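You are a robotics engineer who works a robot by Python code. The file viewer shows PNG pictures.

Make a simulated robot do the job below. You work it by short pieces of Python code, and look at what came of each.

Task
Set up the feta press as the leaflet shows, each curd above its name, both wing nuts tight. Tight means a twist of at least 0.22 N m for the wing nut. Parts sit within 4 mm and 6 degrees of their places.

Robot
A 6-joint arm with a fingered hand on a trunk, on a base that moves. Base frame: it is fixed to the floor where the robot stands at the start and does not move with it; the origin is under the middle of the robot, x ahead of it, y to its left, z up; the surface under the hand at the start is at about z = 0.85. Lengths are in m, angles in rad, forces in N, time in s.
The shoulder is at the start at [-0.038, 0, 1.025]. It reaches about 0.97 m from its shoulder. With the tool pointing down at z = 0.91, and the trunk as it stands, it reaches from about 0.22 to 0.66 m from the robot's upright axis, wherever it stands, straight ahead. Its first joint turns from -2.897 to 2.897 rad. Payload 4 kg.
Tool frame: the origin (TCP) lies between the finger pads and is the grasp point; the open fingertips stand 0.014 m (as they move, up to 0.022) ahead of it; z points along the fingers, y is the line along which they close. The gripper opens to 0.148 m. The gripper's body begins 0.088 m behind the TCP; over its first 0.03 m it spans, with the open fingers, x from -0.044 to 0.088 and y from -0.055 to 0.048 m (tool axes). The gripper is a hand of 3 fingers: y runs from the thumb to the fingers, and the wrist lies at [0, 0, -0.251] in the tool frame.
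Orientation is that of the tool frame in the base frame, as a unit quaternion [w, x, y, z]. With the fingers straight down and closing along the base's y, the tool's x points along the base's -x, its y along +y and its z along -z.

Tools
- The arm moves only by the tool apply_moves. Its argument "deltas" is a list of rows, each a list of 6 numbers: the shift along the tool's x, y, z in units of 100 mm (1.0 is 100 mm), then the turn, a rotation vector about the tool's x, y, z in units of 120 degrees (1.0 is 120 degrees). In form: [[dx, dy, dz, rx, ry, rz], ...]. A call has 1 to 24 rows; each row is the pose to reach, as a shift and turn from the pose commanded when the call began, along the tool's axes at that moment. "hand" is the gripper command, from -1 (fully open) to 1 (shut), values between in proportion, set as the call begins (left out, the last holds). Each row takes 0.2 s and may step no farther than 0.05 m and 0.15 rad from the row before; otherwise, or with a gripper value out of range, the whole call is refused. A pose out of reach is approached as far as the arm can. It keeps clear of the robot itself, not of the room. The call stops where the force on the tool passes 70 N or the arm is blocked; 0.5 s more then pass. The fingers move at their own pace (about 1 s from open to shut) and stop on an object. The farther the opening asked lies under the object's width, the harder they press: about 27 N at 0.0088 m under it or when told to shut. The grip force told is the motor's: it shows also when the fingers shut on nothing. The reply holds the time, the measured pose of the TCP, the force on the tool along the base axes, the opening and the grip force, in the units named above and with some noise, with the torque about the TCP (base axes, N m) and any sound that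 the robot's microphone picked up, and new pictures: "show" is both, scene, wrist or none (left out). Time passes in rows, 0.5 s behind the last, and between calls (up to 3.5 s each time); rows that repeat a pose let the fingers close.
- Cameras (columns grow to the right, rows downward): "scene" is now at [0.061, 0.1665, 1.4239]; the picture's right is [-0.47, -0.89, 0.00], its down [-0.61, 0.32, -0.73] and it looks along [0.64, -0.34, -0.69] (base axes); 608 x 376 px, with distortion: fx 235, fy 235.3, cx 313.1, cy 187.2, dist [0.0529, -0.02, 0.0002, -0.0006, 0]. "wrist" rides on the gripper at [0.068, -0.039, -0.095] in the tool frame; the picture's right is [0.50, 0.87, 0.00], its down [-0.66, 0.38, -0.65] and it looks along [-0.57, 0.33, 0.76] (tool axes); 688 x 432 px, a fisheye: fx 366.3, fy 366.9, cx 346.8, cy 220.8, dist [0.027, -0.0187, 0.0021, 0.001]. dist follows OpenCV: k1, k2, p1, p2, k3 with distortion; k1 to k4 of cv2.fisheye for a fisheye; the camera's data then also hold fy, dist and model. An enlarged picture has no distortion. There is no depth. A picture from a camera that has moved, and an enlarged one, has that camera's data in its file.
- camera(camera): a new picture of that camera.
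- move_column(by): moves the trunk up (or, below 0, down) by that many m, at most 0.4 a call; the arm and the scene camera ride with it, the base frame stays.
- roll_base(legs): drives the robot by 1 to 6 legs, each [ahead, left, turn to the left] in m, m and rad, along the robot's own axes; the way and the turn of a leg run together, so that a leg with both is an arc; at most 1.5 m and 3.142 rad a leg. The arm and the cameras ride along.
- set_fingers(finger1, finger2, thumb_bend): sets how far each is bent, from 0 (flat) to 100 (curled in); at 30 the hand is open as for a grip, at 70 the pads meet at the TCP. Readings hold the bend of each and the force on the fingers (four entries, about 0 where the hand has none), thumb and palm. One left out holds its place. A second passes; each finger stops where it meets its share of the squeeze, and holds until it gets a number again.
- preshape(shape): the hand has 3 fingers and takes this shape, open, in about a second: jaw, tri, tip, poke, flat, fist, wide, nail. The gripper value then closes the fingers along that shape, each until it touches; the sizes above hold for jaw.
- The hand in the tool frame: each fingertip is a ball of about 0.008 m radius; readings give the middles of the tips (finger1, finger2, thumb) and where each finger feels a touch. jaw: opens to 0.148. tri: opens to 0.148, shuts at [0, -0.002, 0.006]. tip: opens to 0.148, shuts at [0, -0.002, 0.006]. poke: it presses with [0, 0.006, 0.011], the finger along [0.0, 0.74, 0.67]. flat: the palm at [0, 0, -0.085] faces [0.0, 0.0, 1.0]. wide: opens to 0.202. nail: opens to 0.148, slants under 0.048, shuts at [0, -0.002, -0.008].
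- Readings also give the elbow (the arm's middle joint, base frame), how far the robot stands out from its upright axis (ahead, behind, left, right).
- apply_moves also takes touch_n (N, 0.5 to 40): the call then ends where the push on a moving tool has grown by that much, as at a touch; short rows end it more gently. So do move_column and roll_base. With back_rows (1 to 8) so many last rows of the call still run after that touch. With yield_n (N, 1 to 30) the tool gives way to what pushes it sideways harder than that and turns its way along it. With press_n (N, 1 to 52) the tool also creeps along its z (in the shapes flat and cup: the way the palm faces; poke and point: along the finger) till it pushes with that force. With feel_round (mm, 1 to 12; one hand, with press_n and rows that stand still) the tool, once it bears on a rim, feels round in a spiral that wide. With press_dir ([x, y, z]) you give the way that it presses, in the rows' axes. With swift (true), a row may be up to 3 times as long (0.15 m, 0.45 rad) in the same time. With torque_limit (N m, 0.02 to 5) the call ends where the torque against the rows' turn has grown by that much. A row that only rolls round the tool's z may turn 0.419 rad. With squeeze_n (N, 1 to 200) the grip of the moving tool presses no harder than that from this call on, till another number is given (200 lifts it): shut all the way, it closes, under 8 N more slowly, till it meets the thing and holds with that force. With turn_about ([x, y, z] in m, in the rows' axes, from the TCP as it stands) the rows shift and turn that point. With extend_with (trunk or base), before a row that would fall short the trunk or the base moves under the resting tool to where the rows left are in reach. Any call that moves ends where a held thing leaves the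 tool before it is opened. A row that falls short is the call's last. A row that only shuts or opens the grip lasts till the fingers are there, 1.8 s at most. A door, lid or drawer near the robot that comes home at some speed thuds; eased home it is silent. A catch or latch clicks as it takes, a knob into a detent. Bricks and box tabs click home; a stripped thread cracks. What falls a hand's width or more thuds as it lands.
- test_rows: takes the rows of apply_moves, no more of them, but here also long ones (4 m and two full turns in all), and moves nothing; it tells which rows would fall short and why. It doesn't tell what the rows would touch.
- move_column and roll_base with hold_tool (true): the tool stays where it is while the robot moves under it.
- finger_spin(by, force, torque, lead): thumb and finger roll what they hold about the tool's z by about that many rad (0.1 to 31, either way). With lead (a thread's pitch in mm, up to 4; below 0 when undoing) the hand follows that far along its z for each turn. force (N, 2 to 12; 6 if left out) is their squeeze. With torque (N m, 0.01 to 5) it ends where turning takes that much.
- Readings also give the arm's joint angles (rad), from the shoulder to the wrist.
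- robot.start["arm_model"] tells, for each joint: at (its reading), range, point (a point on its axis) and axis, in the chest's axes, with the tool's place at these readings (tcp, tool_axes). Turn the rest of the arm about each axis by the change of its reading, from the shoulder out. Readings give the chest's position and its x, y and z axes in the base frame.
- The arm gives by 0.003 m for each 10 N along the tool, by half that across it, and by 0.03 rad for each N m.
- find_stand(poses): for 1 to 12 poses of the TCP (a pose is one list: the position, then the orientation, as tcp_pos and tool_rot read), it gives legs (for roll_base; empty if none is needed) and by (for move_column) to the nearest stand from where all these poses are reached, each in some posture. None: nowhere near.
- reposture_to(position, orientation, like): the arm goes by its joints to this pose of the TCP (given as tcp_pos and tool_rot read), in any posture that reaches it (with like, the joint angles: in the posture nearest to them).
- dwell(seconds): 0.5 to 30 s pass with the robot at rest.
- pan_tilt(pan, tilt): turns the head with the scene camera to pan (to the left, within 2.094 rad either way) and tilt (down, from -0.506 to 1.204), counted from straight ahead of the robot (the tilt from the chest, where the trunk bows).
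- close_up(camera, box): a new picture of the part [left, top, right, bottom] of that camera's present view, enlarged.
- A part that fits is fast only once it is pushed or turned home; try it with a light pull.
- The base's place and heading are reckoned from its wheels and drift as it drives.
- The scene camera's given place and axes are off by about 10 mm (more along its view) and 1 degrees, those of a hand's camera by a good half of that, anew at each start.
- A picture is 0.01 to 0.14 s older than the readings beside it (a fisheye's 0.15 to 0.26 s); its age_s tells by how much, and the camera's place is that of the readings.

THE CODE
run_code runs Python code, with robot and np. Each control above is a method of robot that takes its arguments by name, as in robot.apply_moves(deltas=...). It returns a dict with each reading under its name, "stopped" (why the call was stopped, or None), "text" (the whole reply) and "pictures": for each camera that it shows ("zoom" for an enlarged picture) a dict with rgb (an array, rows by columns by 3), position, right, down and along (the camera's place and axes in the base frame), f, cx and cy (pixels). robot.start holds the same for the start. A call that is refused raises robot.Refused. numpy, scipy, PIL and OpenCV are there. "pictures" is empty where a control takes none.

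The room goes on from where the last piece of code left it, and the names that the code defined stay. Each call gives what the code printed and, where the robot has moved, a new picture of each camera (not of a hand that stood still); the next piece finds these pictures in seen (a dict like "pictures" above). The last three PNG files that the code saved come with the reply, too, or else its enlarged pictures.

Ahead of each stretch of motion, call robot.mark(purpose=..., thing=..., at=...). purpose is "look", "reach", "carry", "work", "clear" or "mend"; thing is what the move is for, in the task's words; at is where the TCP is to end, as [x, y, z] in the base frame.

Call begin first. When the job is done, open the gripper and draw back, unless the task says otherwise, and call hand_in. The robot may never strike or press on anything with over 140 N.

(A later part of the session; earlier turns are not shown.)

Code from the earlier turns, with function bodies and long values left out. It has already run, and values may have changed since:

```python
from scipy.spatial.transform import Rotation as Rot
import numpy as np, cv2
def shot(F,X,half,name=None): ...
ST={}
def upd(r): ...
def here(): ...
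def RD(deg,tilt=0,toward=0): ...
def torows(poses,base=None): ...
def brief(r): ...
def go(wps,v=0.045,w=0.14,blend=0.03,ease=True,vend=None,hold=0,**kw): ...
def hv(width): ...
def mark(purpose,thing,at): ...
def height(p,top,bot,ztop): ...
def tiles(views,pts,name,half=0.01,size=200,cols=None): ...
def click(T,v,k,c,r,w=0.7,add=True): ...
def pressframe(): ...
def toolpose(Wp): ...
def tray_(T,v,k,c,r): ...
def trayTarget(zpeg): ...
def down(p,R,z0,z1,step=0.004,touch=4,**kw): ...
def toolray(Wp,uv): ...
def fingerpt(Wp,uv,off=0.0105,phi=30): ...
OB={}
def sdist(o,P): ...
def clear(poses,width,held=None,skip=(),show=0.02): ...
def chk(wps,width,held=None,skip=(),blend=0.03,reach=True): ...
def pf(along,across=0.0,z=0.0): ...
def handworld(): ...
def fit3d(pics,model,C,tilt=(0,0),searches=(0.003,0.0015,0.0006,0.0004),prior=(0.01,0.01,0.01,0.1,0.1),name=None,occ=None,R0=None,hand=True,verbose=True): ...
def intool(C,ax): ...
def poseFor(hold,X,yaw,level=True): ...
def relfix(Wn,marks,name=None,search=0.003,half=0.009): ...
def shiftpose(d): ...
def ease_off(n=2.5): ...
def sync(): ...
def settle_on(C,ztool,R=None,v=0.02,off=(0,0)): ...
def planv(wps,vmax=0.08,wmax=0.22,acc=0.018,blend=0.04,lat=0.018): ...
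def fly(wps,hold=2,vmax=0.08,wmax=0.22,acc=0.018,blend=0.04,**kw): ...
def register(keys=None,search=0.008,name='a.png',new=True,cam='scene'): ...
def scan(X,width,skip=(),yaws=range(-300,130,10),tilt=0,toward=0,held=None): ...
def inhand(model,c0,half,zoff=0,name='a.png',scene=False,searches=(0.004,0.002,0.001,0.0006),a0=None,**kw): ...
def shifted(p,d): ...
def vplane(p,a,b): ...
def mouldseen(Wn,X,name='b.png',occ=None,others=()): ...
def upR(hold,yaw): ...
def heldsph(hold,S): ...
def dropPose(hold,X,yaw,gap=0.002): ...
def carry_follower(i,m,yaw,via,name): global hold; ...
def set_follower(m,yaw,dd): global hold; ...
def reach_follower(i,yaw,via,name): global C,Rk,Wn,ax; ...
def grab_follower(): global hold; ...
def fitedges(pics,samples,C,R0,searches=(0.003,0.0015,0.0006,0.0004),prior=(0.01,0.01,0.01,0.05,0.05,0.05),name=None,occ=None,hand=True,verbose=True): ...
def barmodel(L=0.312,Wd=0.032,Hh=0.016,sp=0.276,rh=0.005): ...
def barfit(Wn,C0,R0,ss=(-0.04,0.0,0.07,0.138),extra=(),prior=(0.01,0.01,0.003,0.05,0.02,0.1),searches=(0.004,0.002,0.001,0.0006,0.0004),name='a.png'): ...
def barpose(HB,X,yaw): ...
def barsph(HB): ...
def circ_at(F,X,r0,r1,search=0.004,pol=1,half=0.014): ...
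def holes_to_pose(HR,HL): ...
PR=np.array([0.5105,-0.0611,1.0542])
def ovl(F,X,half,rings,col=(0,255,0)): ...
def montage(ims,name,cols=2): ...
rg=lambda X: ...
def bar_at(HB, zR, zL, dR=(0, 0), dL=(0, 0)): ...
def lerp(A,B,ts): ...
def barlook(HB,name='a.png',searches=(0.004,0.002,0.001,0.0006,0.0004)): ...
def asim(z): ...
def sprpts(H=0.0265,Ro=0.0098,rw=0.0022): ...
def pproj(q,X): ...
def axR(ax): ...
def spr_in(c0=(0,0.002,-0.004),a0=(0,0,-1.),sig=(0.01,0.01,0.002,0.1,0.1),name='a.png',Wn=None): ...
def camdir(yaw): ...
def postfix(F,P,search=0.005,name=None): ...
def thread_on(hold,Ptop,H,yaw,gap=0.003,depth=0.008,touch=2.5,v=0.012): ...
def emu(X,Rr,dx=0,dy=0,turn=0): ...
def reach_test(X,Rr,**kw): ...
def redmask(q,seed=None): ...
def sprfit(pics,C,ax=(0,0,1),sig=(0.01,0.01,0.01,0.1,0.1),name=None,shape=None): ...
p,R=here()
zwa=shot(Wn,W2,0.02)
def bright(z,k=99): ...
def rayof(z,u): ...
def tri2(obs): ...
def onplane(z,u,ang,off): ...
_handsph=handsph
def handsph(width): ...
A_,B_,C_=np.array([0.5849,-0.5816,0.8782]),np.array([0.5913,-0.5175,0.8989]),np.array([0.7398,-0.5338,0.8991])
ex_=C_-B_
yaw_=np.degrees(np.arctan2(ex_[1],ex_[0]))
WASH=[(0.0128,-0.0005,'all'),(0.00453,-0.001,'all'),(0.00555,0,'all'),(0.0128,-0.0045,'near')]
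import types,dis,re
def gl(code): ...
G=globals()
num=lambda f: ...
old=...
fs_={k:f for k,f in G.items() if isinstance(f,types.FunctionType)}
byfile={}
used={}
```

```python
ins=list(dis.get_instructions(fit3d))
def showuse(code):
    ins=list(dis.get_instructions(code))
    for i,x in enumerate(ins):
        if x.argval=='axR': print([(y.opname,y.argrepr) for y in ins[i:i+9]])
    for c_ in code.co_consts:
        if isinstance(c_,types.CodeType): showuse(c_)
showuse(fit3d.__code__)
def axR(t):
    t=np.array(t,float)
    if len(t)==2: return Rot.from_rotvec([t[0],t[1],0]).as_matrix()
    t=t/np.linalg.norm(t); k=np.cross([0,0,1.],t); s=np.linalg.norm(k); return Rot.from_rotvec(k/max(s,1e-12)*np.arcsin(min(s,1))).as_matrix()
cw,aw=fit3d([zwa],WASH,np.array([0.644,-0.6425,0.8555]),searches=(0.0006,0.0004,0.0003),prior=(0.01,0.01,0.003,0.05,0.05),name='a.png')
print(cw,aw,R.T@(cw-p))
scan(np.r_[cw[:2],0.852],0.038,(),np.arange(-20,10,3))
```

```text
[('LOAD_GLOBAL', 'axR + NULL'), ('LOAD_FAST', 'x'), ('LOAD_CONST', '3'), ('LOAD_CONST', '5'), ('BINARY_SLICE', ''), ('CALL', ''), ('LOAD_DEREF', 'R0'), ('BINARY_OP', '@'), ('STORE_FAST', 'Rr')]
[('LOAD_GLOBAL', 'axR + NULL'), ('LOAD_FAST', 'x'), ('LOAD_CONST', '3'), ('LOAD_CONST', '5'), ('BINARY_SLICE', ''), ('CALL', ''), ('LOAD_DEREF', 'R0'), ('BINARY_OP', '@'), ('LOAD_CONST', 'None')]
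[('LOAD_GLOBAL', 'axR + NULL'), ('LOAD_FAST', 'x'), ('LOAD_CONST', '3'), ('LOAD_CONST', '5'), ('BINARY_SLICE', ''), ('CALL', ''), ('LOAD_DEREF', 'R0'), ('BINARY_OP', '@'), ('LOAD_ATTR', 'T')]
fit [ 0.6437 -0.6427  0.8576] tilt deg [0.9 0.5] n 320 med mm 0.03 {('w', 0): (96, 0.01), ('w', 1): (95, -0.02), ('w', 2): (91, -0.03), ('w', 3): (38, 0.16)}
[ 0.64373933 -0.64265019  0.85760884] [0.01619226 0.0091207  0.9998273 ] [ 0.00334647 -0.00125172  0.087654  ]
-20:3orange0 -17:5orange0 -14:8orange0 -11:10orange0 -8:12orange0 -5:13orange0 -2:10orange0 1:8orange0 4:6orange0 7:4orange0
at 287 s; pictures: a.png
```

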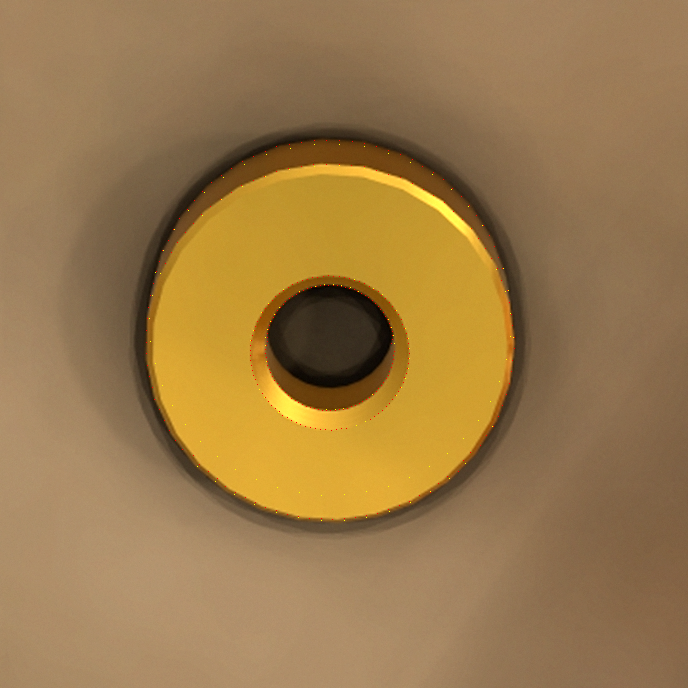

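```python
Cw=np.array([0.6445,-0.6423,0.8555]); Rk=RD(-6)
tgt=np.r_[(Cw-Rk@[0,0.002,0])[:2],0.8605]
mark('reach','washer',np.r_[tgt[:2],0.852])
r=go([(tgt+[0,0,0.04],Rk),(tgt,Rk)],v=0.03,hold=2)
Wn=sync(); p,R=here(); zwa=shot(Wn,Cw,0.024)
WASH=[(0.01293,-0.0005,'all'),(0.00458,-0.001,'all'),(0.0056,0,'all'),(0.01293,-0.0048,'near')]
cw,aw=fit3d([zwa],WASH,Cw,searches=(0.003,0.0015,0.0006,0.0004,0.0003),prior=(0.01,0.01,0.003,0.05,0.05),name='a.png'); print(p,R.T@(cw-p),ST['tips'])
```

```text
t288.2 p[ 0.6436 -0.6433  0.8598] yaw-5.8 tilt0.4 F[0.5, -0.1, 0.2] M[-0.01, -0.02, -0.04] w0.0384 ff0.1 [0.1, 0.0, 0.0, 0.0, 0.0, 0.0] stop=None mean force: [-0.03, 0.4, 0.62] joints allow a turn about the tool's z of: [5.236, -0.524]
fit [ 0.644  -0.6409  0.8556] tilt deg [-0.1  0.1] n 302 med mm 0.02 {('w', 0): (96, 0.01), ('w', 1): (96, -0.02), ('w', 2): (91, -0.03), ('w', 3): (19, 0.22)}
[ 0.64372795 -0.64238963  0.86024888] [-0.00010046  0.0015247   0.00463538] [[ 0.024   0.0124 -0.0079]
 [-0.0226  0.0125 -0.0082]
 [ 0.0007 -0.0267 -0.008 ]]
at 288 s; pictures: scene, wrist, a.png
```

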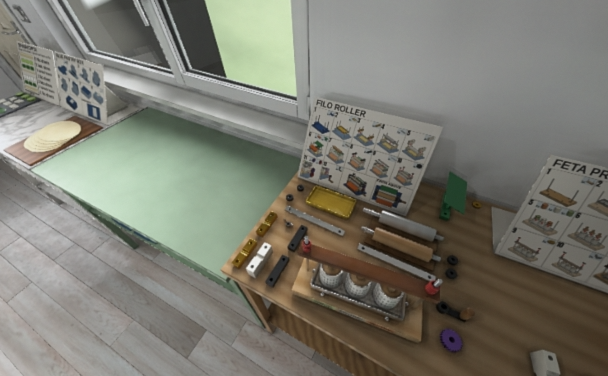

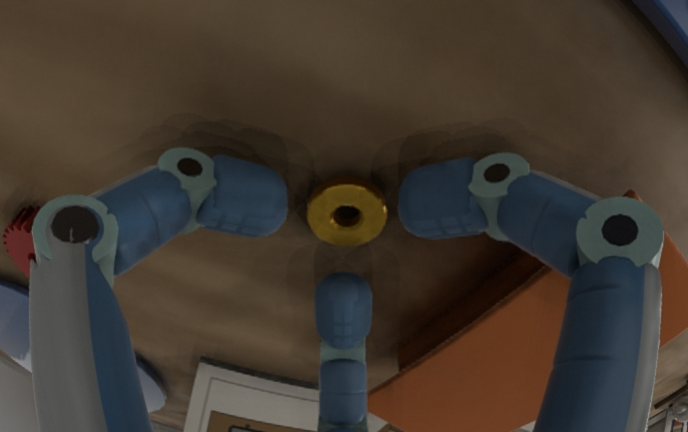

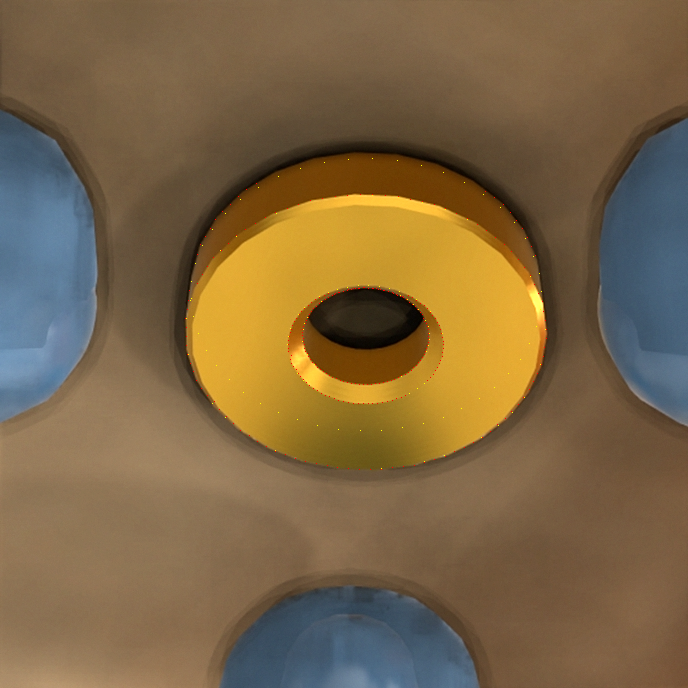

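```python
WASH=[(0.01293,-0.0005,'all'),(0.00458,-0.001,'all'),(0.0056,0,'all'),(0.01293,-0.0055,'near')]
p,R=here()
r=down(p,R,p[2]-0.003,0.846,step=0.002,touch=2.5); print(r['fingertips'],r.get('touch'),r['finger forces'])
```

```text
t290.0 p[ 0.6443 -0.6437  0.8506] yaw-5.8 tilt0.4 F[0.5, 0.4, 0.4] M[0.0, 0.0, 0.04] w0.0384 ff0.1 [0.0, 0.2, 0.0, 0.0, 0.3, 0.0] stop=stopped in row 7: the force on the tool changed by as much as was asked; the commanded pose now lies on the row's line, as far along as the tool got touch: [-, -, [0.0005, -0.0268, -0.0002]] joints allow a turn about the tool's z of: [5.236, -0.524] stopped in row 7: the force on the tool changed by as much as was asked; the commanded pose now lies on the row's line, as far along as the tool got
[[0.0232, 0.0145, -0.0077], [-0.0226, 0.0125, -0.0082], [0.0007, -0.0267, -0.008]] [None, None, [0.0005, -0.0268, -0.0002]] [0.0, 0.2, 0.0, 0.0, 0.3, 0.0]
at 290 s; pictures: scene, wrist
```

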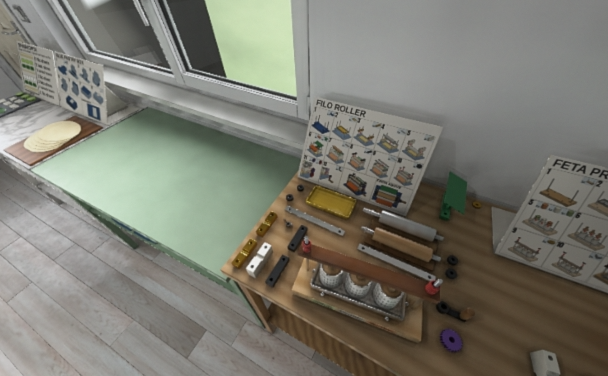

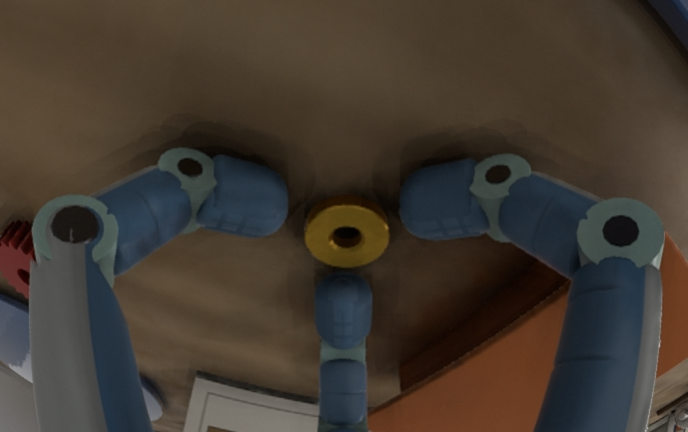

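```python
r=upd(robot.apply_moves(deltas=[[0,0,0,0,0,0]]*4,hand=1,squeeze_n=5,press_n=3)); brief(r); print(r['fingertips'],r.get('touch'),r['finger forces'],r['bend'])
def wash_in(c0=(0,0.002,-0.006),a0=(0,0,-1.),name='a.png',Wn=None,prior=(0.01,0.01,0.003,0.1,0.1),searches=(0.003,0.0015,0.0006,0.0004,0.0003)):
    Wn=sync() if Wn is None else Wn; p,R=here(); C_=p+R@np.array(c0); ax_=R@np.array(a0); z=shot(Wn,C_,0.024)
    c,a=fit3d([z],WASH,C_,tilt=(-ax_[1],ax_[0]),searches=searches,prior=prior,name=name); h=intool(c,a); print('hold',h[0].round(4),h[1].round(3)); return Wn,c,a,h
Wn,c,a,hold=wash_in()
```

```text
t291.6 p[ 0.6439 -0.6442  0.8493] yaw-5.8 tilt0.4 F[0.8, 0.4, 1.9] M[0.02, 0.02, -0.01] w0.0232 ff5.1 [4.1, 3.9, 0.0, 0.0, 2.6, 0.0] stop=None mean force: [-0.11, 0.41, 2.89] touch: [[0.0123, 0.0059, -0.0067], [-0.0105, 0.006, -0.0067], [0.0006, -0.0135, -0.0057]] joints allow a turn about the tool's z of: [5.236, -0.524]
[[0.0163, 0.0097, -0.0086], [-0.0143, 0.0093, -0.0088], [0.0005, -0.019, -0.0094]] [[0.0123, 0.0059, -0.0067], [-0.0105, 0.006, -0.0067], [0.0006, -0.0135, -0.0057]] [4.1, 3.9, 0.0, 0.0, 2.6, 0.0] [70.0, 71.0, 57.0]
fit [ 0.6438 -0.6416  0.855 ] tilt deg [-0.2 -0.1] n 250 med mm 0.02 {('w', 0): (41, 0.02), ('w', 1): (96, -0.01), ('w', 2): (92, -0.02), ('w', 3): (21, 0.02)}
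hold [-0.0003  0.0001 -0.0062] [-0.003  0.002 -1.   ]
at 292 s; pictures: scene, wrist, a.png
```

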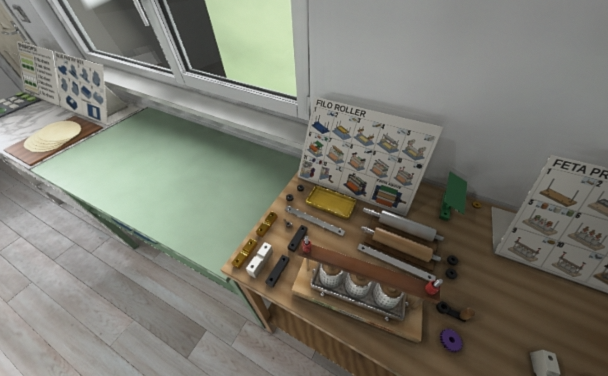

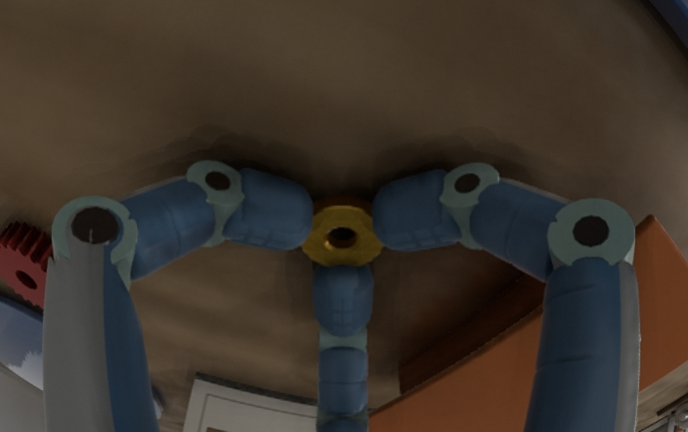

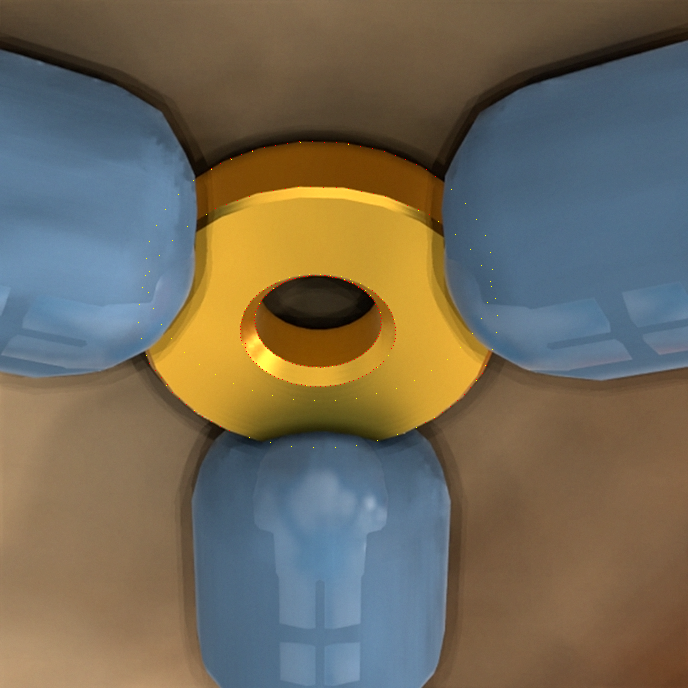

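```python
p,R=here()
mark('carry','washer',np.r_[PR[:2],1.029])
r=upd(robot.apply_moves(deltas=torows([(p+[0,0,d],R) for d in (0.005,0.013,0.021,0.029,0.029)]))); brief(r); print(r['fingertips'],r.get('touch'),r['finger forces'],r['bend'])
Wn,c,a,hold=wash_in(hold[0],hold[1])
```

```text
t292.8 p[ 0.6433 -0.6434  0.8771] yaw-5.8 tilt0.3 F[-0.2, -0.5, -0.9] M[-0.03, 0.02, -0.02] w0.0215 ff5.3 [3.5, 2.4, 0.1, 0.1, 3.1, 0.0] stop=None touch: [[0.0115, 0.0039, -0.0025], [-0.009, 0.007, -0.0026], [0.0021, -0.0148, -0.0017]] joints allow a turn about the tool's z of: [5.236, -0.524]
[[0.0163, 0.0097, -0.0086], [-0.0124, 0.0072, -0.0087], [0.0005, -0.019, -0.0094]] [[0.0115, 0.0039, -0.0025], [-0.009, 0.007, -0.0026], [0.0021, -0.0148, -0.0017]] [3.5, 2.4, 0.1, 0.1, 3.1, 0.0] [70.0, 71.0, 57.0]
fit [ 0.6428 -0.6442  0.8798] tilt deg [-0.5 -1.6] n 250 med mm 0.02 {('w', 0): (36, 0.01), ('w', 1): (94, 0.0), ('w', 2): (96, -0.02), ('w', 3): (24, -0.01)}
hold [-0.     -0.0008 -0.0029] [ 0.003 -0.027 -1.   ]
at 293 s; pictures: scene, wrist, a.png
```

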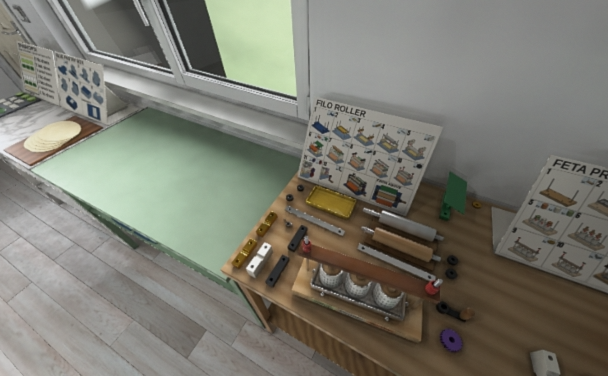

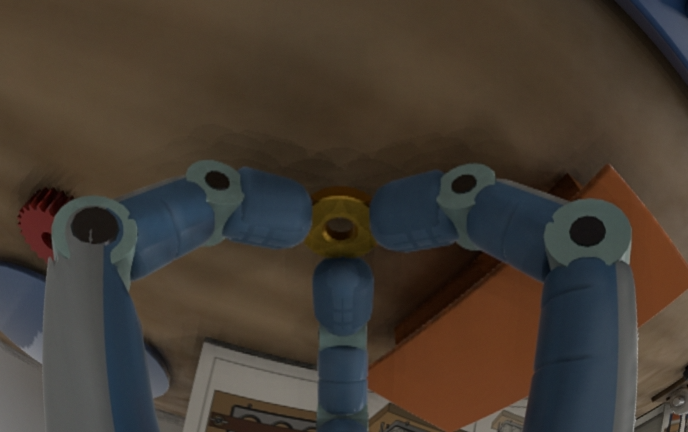

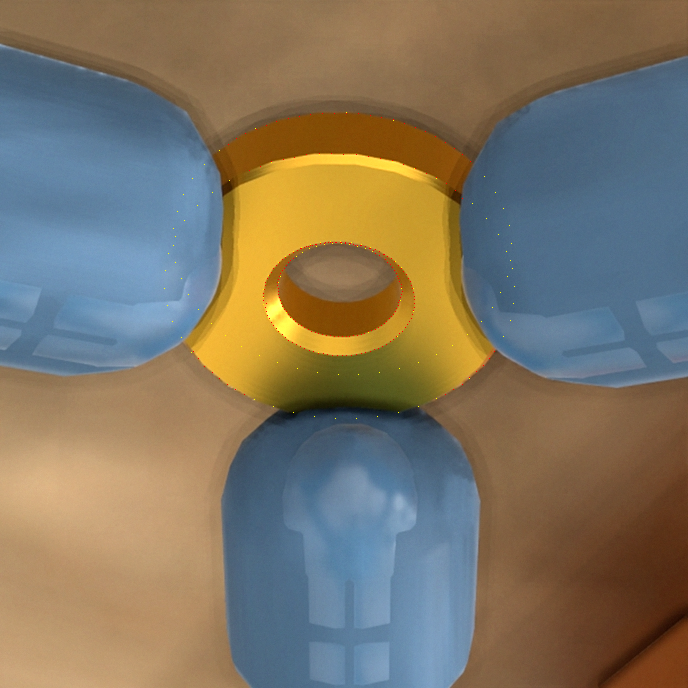

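```python
r=upd(robot.dwell(seconds=1.5)); brief(r); print(r['fingertips'],r.get('touch'),r['finger forces'],r['bend'])
Wn,c,a,hold=wash_in(hold[0],hold[1])
```

```text
t294.3 p[ 0.6434 -0.6434  0.877 ] yaw-5.8 tilt0.4 F[0.2, -0.4, -0.5] M[0.0, 0.01, 0.02] w0.0218 ff4.8 [3.1, 2.0, 0.0, 0.0, 3.7, 0.0] stop=None mean force: [0.2, -0.02, -0.08] touch: [[0.0125, 0.0052, -0.0016], [-0.0087, 0.0072, -0.0018], [0.0024, -0.0137, -0.0019]]
[[0.0163, 0.0097, -0.0086], [-0.015, 0.0081, -0.0089], [0.0005, -0.019, -0.0094]] [[0.0125, 0.0052, -0.0016], [-0.0087, 0.0072, -0.0018], [0.0024, -0.0137, -0.0019]] [3.1, 2.0, 0.0, 0.0, 3.7, 0.0] [71.0, 71.0, 57.0]
fit [ 0.6432 -0.6441  0.8795] tilt deg [ 0.6 -0.9] n 259 med mm 0.02 {('w', 0): (43, 0.01), ('w', 1): (96, 0.0), ('w', 2): (96, -0.02), ('w', 3): (24, 0.0)}
hold [-0.0003 -0.0007 -0.0026] [-0.015 -0.013 -1.   ]
at 294 s; pictures: scene, wrist, a.png
```

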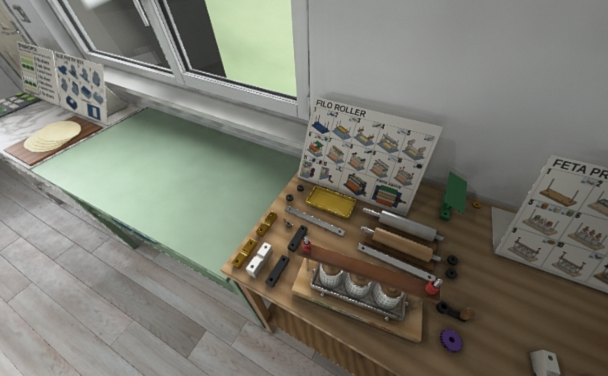

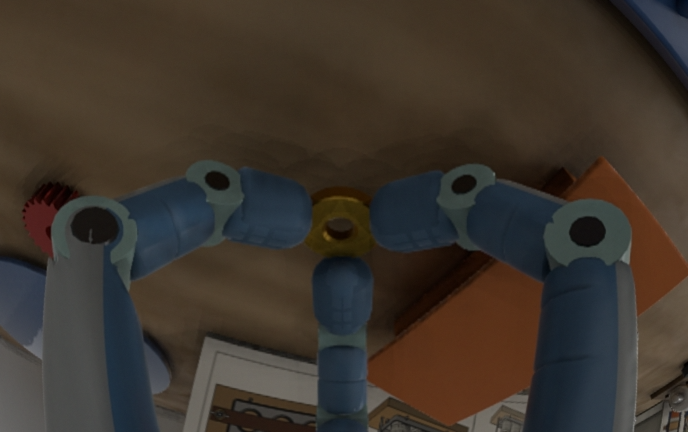

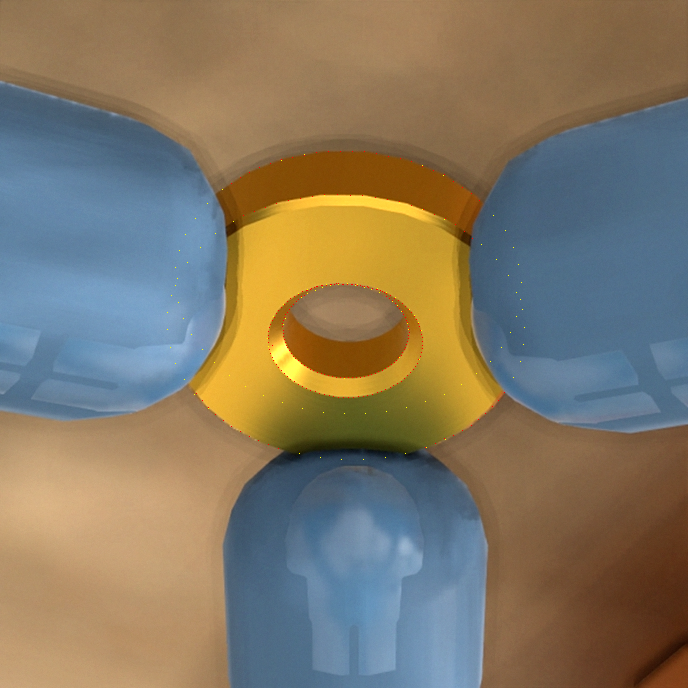

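```python
r=upd(robot.dwell(seconds=1.5)); brief(r); print(r['fingertips'],r.get('touch'),r['finger forces'],r['bend'])
Wn,c,a,hold=wash_in(hold[0],hold[1])
```

```text
t295.8 p[ 0.6434 -0.6434  0.877 ] yaw-5.8 tilt0.4 F[0.7, 0.0, 0.6] M[0.0, 0.02, -0.02] w0.0214 ff3.7 [3.0, 1.9, 0.1, 0.1, 3.4, 0.1] stop=None mean force: [-0.2, -0.08, -0.55] touch: [[0.0122, 0.005, -0.0024], [-0.0088, 0.0066, -0.002], [0.0017, -0.014, -0.0022]]
[[0.0165, 0.0062, -0.009], [-0.015, 0.0081, -0.0089], [0.0005, -0.019, -0.0094]] [[0.0122, 0.005, -0.0024], [-0.0088, 0.0066, -0.002], [0.0017, -0.014, -0.0022]] [3.0, 1.9, 0.1, 0.1, 3.4, 0.1] [71.0, 71.0, 57.0]
fit [ 0.6432 -0.644   0.879 ] tilt deg [-0.2  1.7] n 247 med mm 0.02 {('w', 0): (36, 0.01), ('w', 1): (96, 0.01), ('w', 2): (95, -0.02), ('w', 3): (20, 0.0)}
hold [-0.0003 -0.0006 -0.0021] [ 0.004  0.032 -0.999]
at 296 s; pictures: scene, wrist, a.png
```

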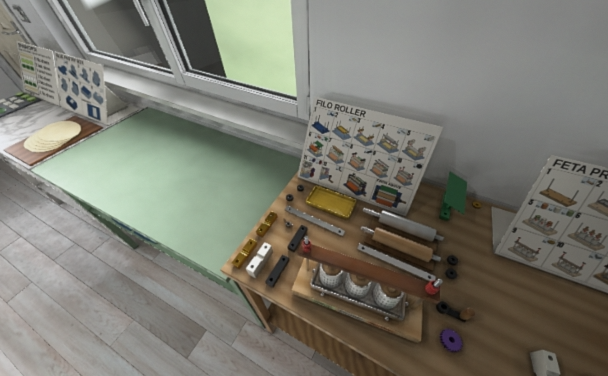

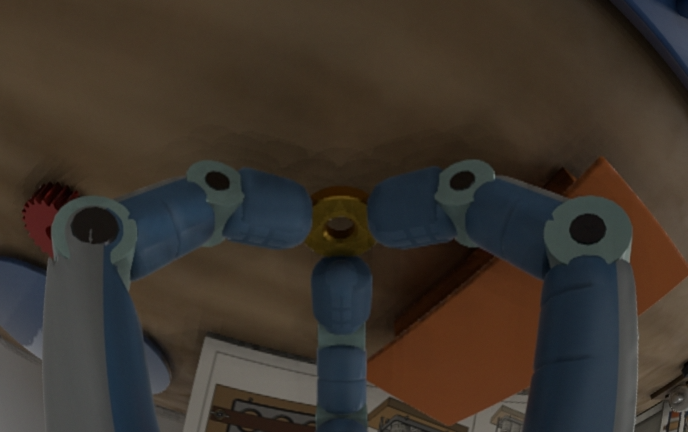

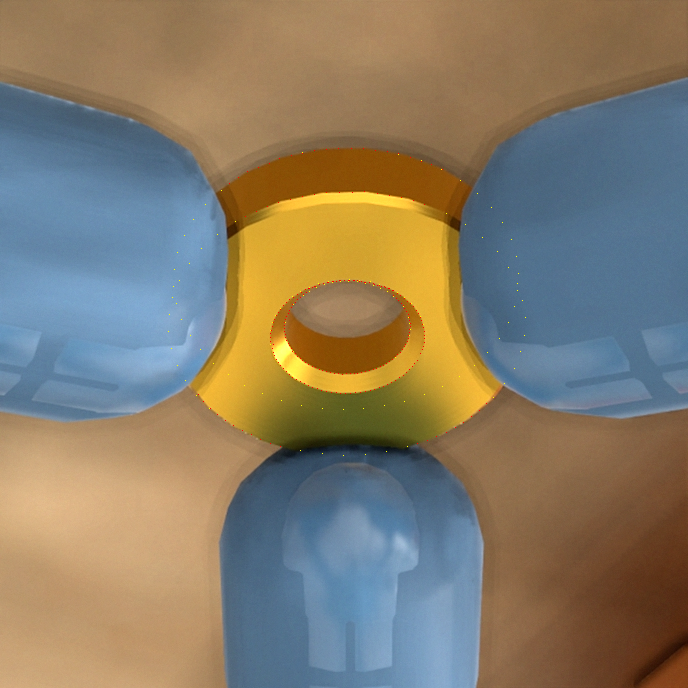

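```python
p,R=here()
mark('mend','washer',np.r_[p[:2],0.854])
r=upd(robot.apply_moves(deltas=torows([(np.r_[p[:2],z],R) for z in (0.869,0.861,0.8565,0.8545,0.8535)]))); brief(r); print(r.get('touch'))
p,R=here()
r=fly([(np.r_[p[:2],0.935],R)],hold=0,pre=1,hand=hv(0.038))
r=upd(robot.preshape(shape='tip')); brief(r); print(r['fingertips'])
```

```text
t297.0 p[ 0.6434 -0.6431  0.8545] yaw-5.8 tilt0.4 F[-0.2, 0.1, 0.2] M[0.04, 0.0, 0.01] w0.0216 ff5.0 [3.2, 2.7, 0.1, 0.0, 3.1, 0.0] stop=None touch: [[0.0118, 0.0052, -0.0017], [-0.0088, 0.0071, -0.0004], [0.0021, -0.0147, -0.0021]] joints allow a turn about the tool's z of: [5.236, -0.524]
[[0.0118, 0.0052, -0.0017], [-0.0088, 0.0071, -0.0004], [0.0021, -0.0147, -0.0021]]
rows 6 k 1 t299.5 p[ 0.6436 -0.6438  0.9352] yaw-5.8 tilt0.3 F[-1.0, -0.7, -0.1] M[0.02, 0.02, 0.0] w0.0374 ff0.0 [0.0, 0.0, 0.0, 0.0, 0.1, 0.0] stop=None joints allow a turn about the tool's z of: [5.236, -0.524]
t300.4 p[ 0.6436 -0.6437  0.9349] yaw-5.8 tilt0.4 F[0.4, 0.6, 0.2] M[-0.04, 0.02, 0.05] w0.1378 ff0.1 [0.1, 0.1, 0.0, 0.0, 0.1, 0.0] stop=None
[[0.0702, 0.0394, 0.006], [-0.0696, 0.0403, 0.0063], [-0.0003, -0.0801, 0.0074]]
at 300 s; pictures: scene, wrist
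```

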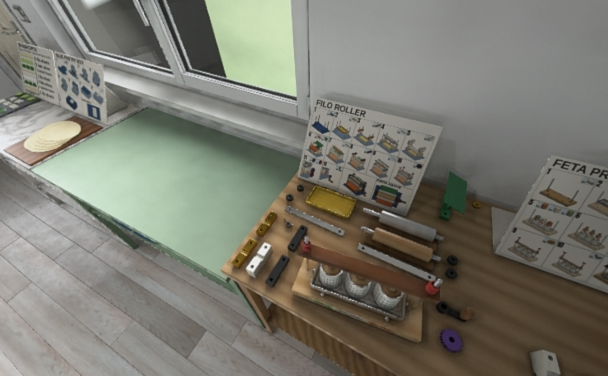

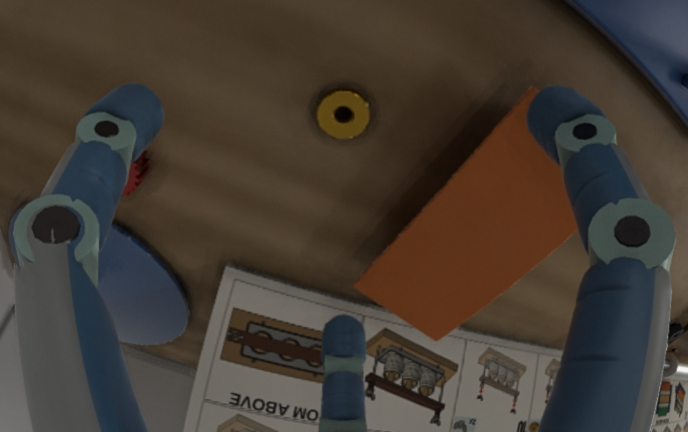

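```python
Wn=sync(); p,R=here(); zwa=shot(Wn,Cw,0.024)
cw,aw=fit3d([zwa],WASH,Cw+[0,-0.001,0.0005],searches=(0.003,0.0015,0.0006,0.0004,0.0003),prior=(0.01,0.01,0.001,0.01,0.01)); print(R.T@(cw-p))
tgt=(cw-Rk@[0,0.0005,0])[:2]
mark('reach','washer',np.r_[tgt,0.862])
r=upd(robot.apply_moves(deltas=torows([(np.r_[tgt,z],Rk) for z in (0.931,0.926,0.92,0.912,0.899,0.884,0.873,0.869,0.869,0.869)]),hand=hv(0.034))); brief(r); print(r['fingertips'],r['bend'])
Wn,c,a,h=wash_in((0,0.001,0.013))
```

```text
fit [ 0.6431 -0.6438  0.8554] tilt deg [0.1 0.1] n 321 med mm 0.03 {('w', 0): (96, 0.02), ('w', 1): (95, -0.02), ('w', 2): (91, -0.03), ('w', 3): (39, -0.02)}
[ 0.00045491 -0.00121702  0.07949553]
t303.0 p[ 0.644  -0.6449  0.869 ] yaw-6.2 tilt0.2 F[-0.8, -0.4, -0.1] M[0.01, -0.04, 0.03] w0.0347 ff0.0 [0.1, 0.0, 0.0, 0.0, 0.1, 0.0] stop=None mean force: [-0.03, 0.21, 0.04] joints allow a turn about the tool's z of: [5.236, -0.524]
[[0.017, 0.0101, 0.0034], [-0.0177, 0.0099, 0.004], [-0.0003, -0.0252, 0.0053]] [64.0, 64.0, 60.0]
fit [ 0.6434 -0.6426  0.8558] tilt deg [-0.  0.] n 296 med mm 0.02 {('w', 0): (75, 0.01), ('w', 1): (96, -0.02), ('w', 2): (92, -0.02), ('w', 3): (33, 0.01)}
hold [-0.0005  0.0007  0.0138] [ 0.003 -0.001 -1.   ]
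at 303 s; pictures: scene, wrist, a.png
```

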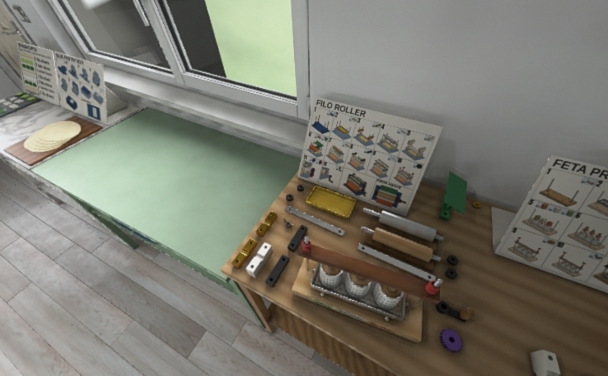

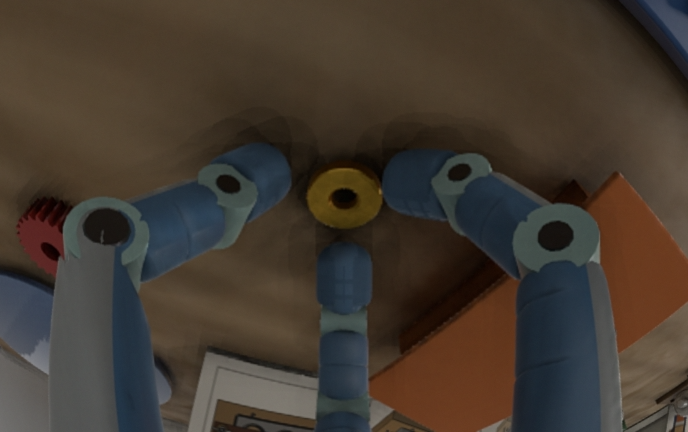

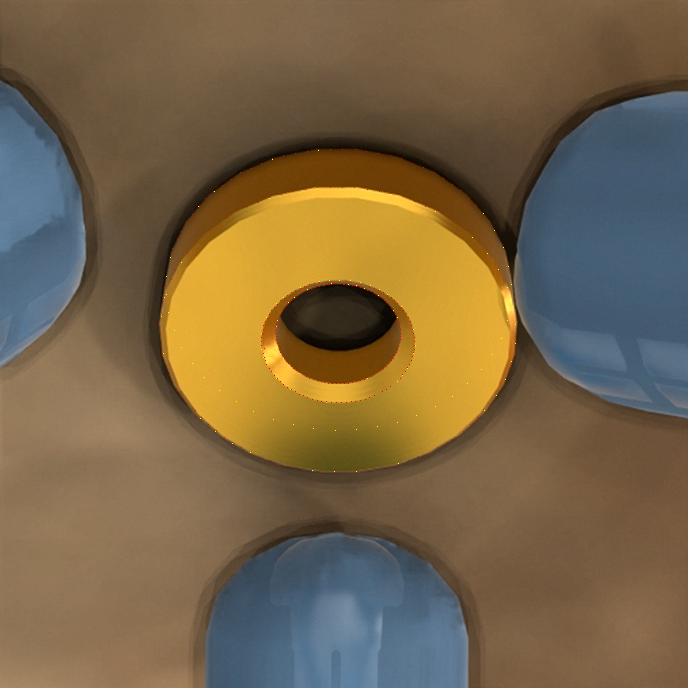

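```python
p,R=here(); Rt=R@Rot.from_euler('x',2,degrees=True).as_matrix()
pt=c-Rt@np.array([0,-0.003,0.0138])
r=upd(robot.apply_moves(deltas=torows([(pt,Rt)]+[(pt-[0,0,d],Rt) for d in (0.002,0.004,0.006,0.008,0.010)]),touch_n=3)); brief(r); print(r['fingertips'],r['finger forces'])
r=upd(robot.apply_moves(deltas=[[0]*6]*3,press_n=12)); brief(r); print(r['fingertips'],r['finger forces'],r['bend'])
Wn,c,a,h=wash_in((0,-0.003,0.005))
```

```text
t304.4 p[ 0.6438 -0.6398  0.8657] yaw-6.2 tilt1.8 F[0.2, -0.1, 0.7] M[0.03, 0.02, 0.0] w0.0345 ff0.1 [0.0, 0.2, 0.0, 0.0, 0.0, 0.0] stop=stopped in row 5: the force on the tool changed by as much as was asked; the commanded pose now lies on the row's line, as far along as the tool got joints allow a turn about the tool's z of: [5.236, -0.698] stopped in row 5: the force on the tool changed by as much as was asked; the commanded pose now lies on the row's line, as far along as the tool got
[[0.0202, 0.0115, 0.0061], [-0.0204, 0.0128, 0.0062], [0.0003, -0.0249, 0.0055]] [0.0, 0.2, 0.0, 0.0, 0.0, 0.0]
t305.2 p[ 0.6448 -0.6415  0.8647] yaw-6.2 tilt1.7 F[0.9, 1.7, 12.0] M[0.21, -0.05, 0.02] w0.0355 ff0.0 [5.2, 7.0, 0.0, 0.0, 0.0, 0.0] stop=None mean force: [0.18, 0.68, 9.2] touch: [[0.0185, 0.0163, 0.0138], [-0.0185, 0.0157, 0.014], -] joints allow a turn about the tool's z of: [5.236, -0.698]
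[[0.0216, 0.0124, 0.0053], [-0.021, 0.0132, 0.0046], [0.0003, -0.0249, 0.0055]] [5.2, 7.0, 0.0, 0.0, 0.0, 0.0] [61.0, 61.0, 61.0]
fit [ 0.6429 -0.6437  0.8558] tilt deg [ 0.1 -0. ] n 311 med mm 0.02 {('w', 0): (84, 0.01), ('w', 1): (96, -0.02), ('w', 2): (94, -0.03), ('w', 3): (37, -0.0)}
hold [ 0.0003 -0.0035  0.0095] [-0.003 -0.03  -1.   ]
at 305 s; pictures: scene, wrist, a.png
```

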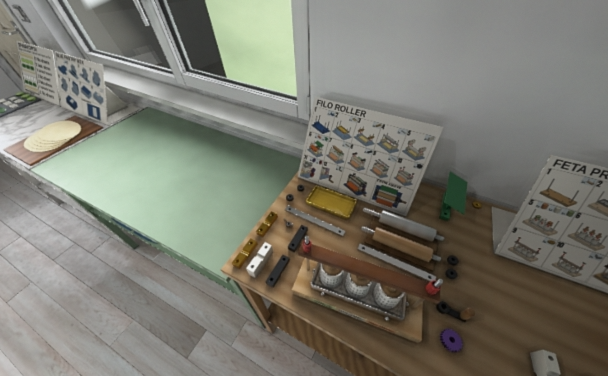

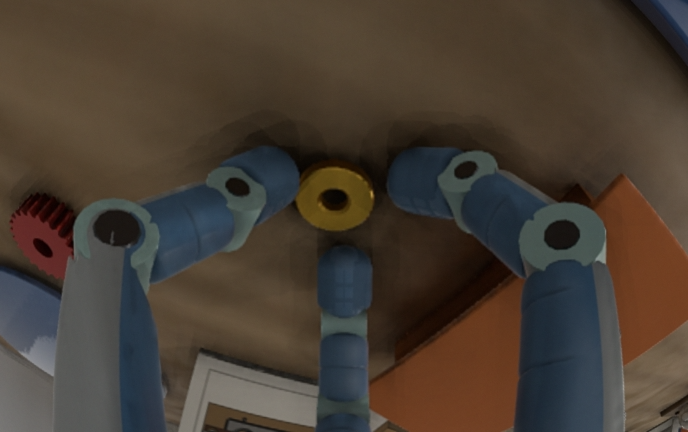

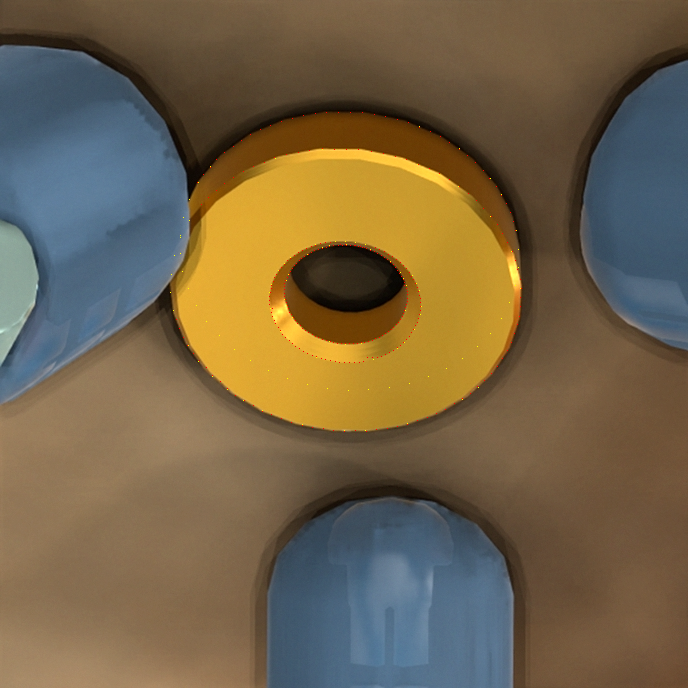

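```python
p,R=here(); Cw=c.copy(); mark('mend','washer',np.r_[Cw[:2],0.85])
r=go([(np.r_[Cw[:2],0.93],Rk)],v=0.045)
r=upd(robot.preshape(shape='nail')); brief(r)
tgt=(Cw-Rk@[0,0.0,0])[:2]
r=upd(robot.apply_moves(deltas=torows([(np.r_[tgt,z],Rk) for z in (0.927,0.923,0.917,0.908,0.893,0.877,0.865,0.859,0.859,0.859)]),hand=hv(0.032))); brief(r); print(r['fingertips'],r['bend'])
Wn,c,a,h=wash_in((0,0.0,0.003))
```

```text
t306.5 p[ 0.6443 -0.6461  0.9238] yaw-6.0 tilt0.4 F[-0.2, -0.1, -0.5] M[-0.02, 0.03, 0.03] w0.0333 ff0.1 [0.0, 0.0, 0.0, 0.0, 0.0, 0.0] stop=None joints allow a turn about the tool's z of: [5.236, -0.524]
t307.4 p[ 0.6441 -0.6461  0.9235] yaw-6.0 tilt0.4 F[1.3, -0.3, 0.2] M[-0.02, 0.02, 0.01] w0.1376 ff0.0 [0.0, 0.0, 0.0, 0.0, 0.0, 0.0] stop=None
t309.9 p[ 0.6418 -0.6419  0.8576] yaw-5.9 tilt0.3 F[0.2, -0.2, -1.3] M[0.04, 0.02, -0.07] w0.0326 ff0.1 [0.0, 0.0, 0.0, 0.0, 0.0, 0.0] stop=None mean force: [-0.1, 0.26, -0.27] joints allow a turn about the tool's z of: [5.236, -0.524]
[[0.0204, 0.0123, -0.0071], [-0.0203, 0.0119, -0.0073], [0.0, -0.0261, -0.0076]] [66.0, 66.0, 54.0]
fit [ 0.6431 -0.6431  0.8563] tilt deg [0.  0.1] n 325 med mm 0.02 {('w', 0): (96, 0.02), ('w', 1): (96, -0.01), ('w', 2): (95, -0.03), ('w', 3): (38, -0.01)}
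hold [-0.002  -0.0022  0.0042] [ 0.006  0.001 -1.   ]
at 310 s; pictures: scene, wrist, a.png
```

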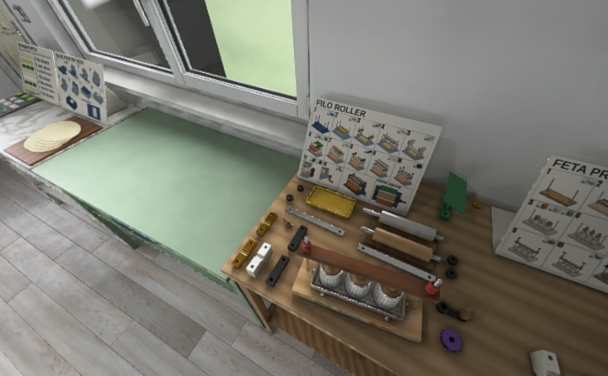

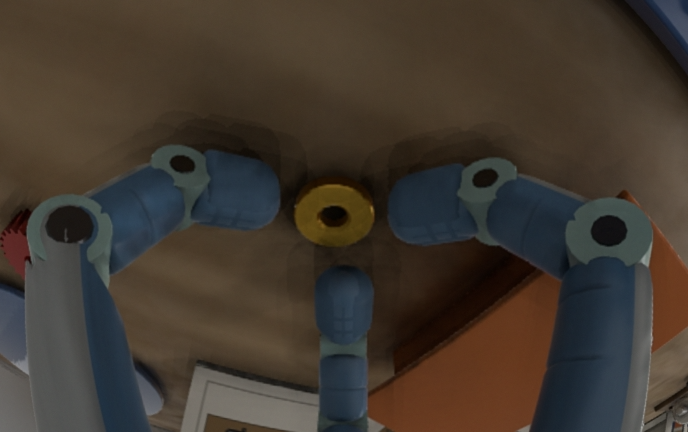

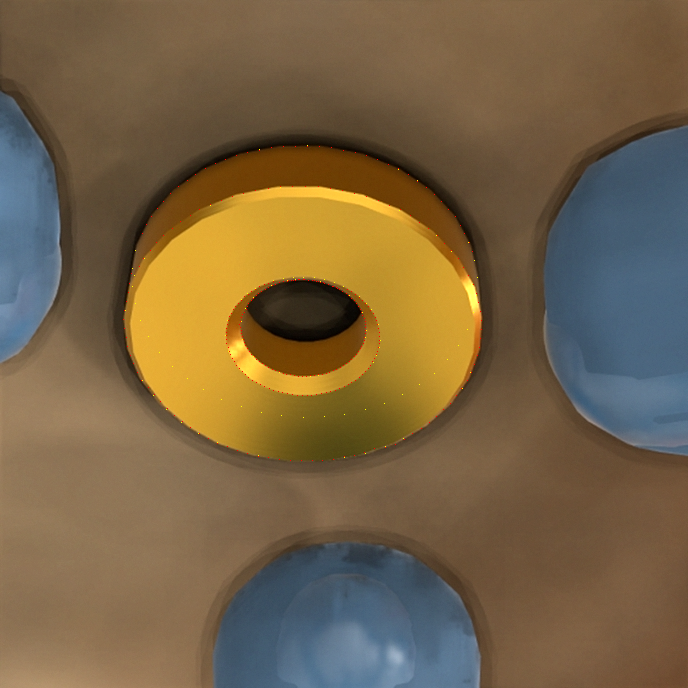

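```python
p,R=here(); pt=c-R@np.array([0,-0.0012,0.0015])
r=upd(robot.apply_moves(deltas=torows([(pt,R)]+[(pt-[0,0,d],R) for d in (0.003,0.005,0.007,0.009,0.011)]),touch_n=4)); brief(r); print(r['fingertips'],r['finger forces'])
r=upd(robot.apply_moves(deltas=[[0]*6]*3,press_n=14)); brief(r); print(r['fingertips'],r['finger forces'],r['bend'])
Wn,c,a,h=wash_in((0,-0.001,-0.007))
```

```text
t311.7 p[ 0.6438 -0.6424  0.8506] yaw-5.9 tilt0.3 F[-0.6, -0.5, 1.7] M[0.0, 0.0, 0.02] w0.0317 ff0.0 [0.6, 0.8, 0.1, 0.0, 0.0, 0.1] stop=stopped in row 6: the force on the tool changed by as much as was asked; the commanded pose now lies on the row's line, as far along as the tool got touch: [[0.0153, 0.0118, -0.0007], [-0.0179, 0.0066, -0.0005], -] joints allow a turn about the tool's z of: [5.236, -0.524] stopped in row 6: the force on the tool changed by as much as was asked; the commanded pose now lies on the row's line, as far along as the tool got
[[0.0204, 0.0123, -0.0071], [-0.0205, 0.0113, -0.008], [0.0003, -0.0239, -0.0072]] [0.6, 0.8, 0.1, 0.0, 0.0, 0.1]
t312.8 p[ 0.6445 -0.6424  0.8487] yaw-6.0 tilt0.3 F[-0.4, 1.6, 11.9] M[-0.02, 0.01, 0.04] w0.033 ff0.1 [4.0, 3.9, 0.0, 0.1, 4.3, 0.0] stop=None mean force: [-0.52, 0.64, 9.85] touch: [[0.0175, 0.0108, -0.0013], [-0.018, 0.0102, -0.0008], [0.0001, -0.0222, -0.001]] joints allow a turn about the tool's z of: [5.236, -0.524]
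[[0.0203, 0.0121, -0.0087], [-0.0205, 0.012, -0.0091], [-0.0001, -0.0237, -0.0089]] [4.0, 3.9, 0.0, 0.1, 4.3, 0.0] [67.0, 67.0, 55.0]
fit [ 0.6439 -0.6437  0.8557] tilt deg [-0.1 -0. ] n 314 med mm 0.02 {('w', 0): (95, 0.01), ('w', 1): (96, -0.02), ('w', 2): (85, -0.03), ('w', 3): (38, 0.01)}
hold [ 0.0003 -0.0009 -0.0063] [ 0.006 -0.002 -1.   ]
at 313 s; pictures: scene, wrist, a.png
```

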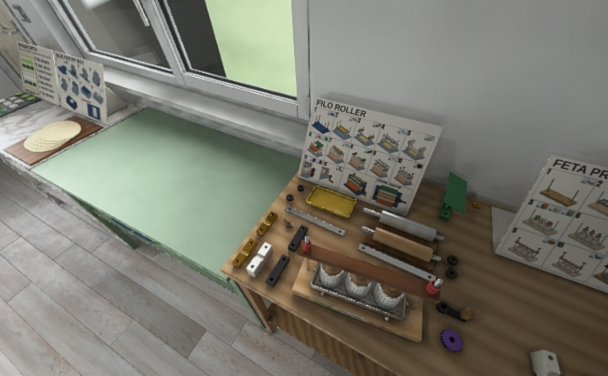

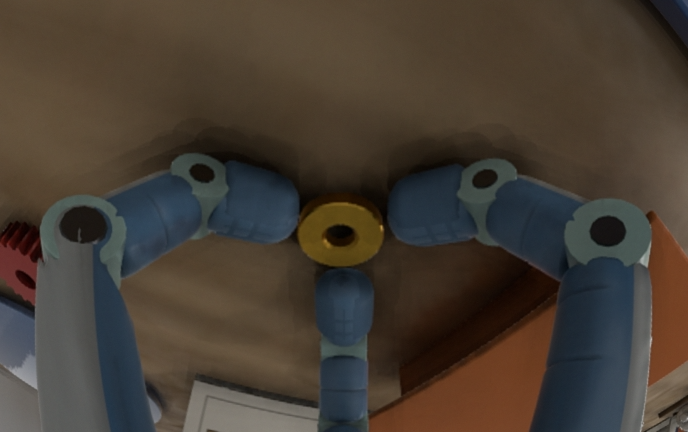

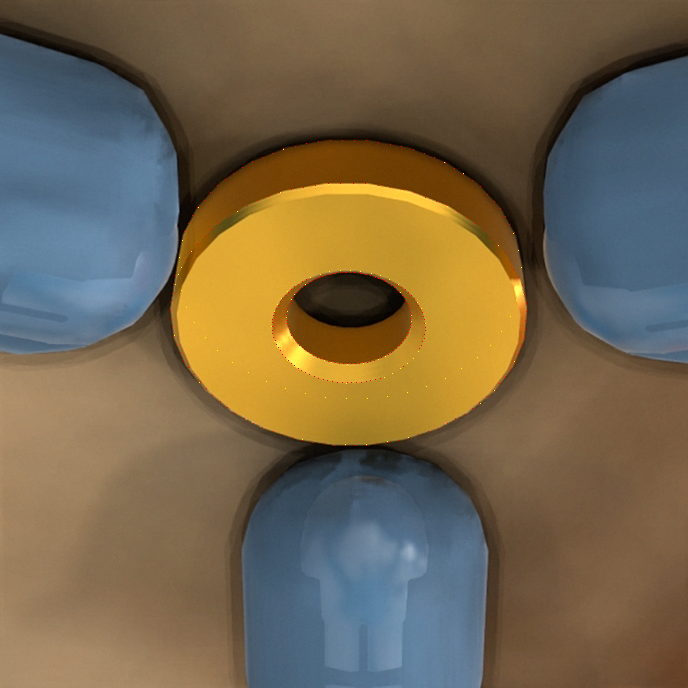

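```python
r=upd(robot.apply_moves(deltas=[[0]*6]*5,hand=1,squeeze_n=24,press_n=8)); brief(r); print(r['fingertips'],r['finger forces'],r['bend'])
Wn,c,a,hold=wash_in((0,-0.001,-0.0063))
```

```text
t314.0 p[ 0.646  -0.6436  0.8493] yaw-6.0 tilt0.3 F[0.4, -2.0, 4.9] M[-0.05, -0.01, 0.03] w0.0232 ff23.9 [19.7, 16.9, 0.0, 0.0, 20.5, 0.0] stop=None mean force: [-0.13, 0.07, 8.38] touch: [[0.0121, 0.0055, -0.0036], [-0.0088, 0.0086, -0.0044], [0.0018, -0.0139, -0.0041]] joints allow a turn about the tool's z of: [5.236, -0.524]
[[0.0158, 0.0091, -0.0092], [-0.0161, 0.0091, -0.0091], [0.0003, -0.0192, -0.0093]] [19.7, 16.9, 0.0, 0.0, 20.5, 0.0] [70.0, 71.0, 57.0]
fit [ 0.6446 -0.642   0.8555] tilt deg [-0.2 -0. ] n 253 med mm 0.02 {('w', 0): (44, 0.01), ('w', 1): (96, -0.01), ('w', 2): (92, -0.02), ('w', 3): (21, 0.02)}
hold [ 0.0001 -0.0002 -0.0067] [ 0.009 -0.002 -1.   ]
at 314 s; pictures: scene, wrist, a.png
```

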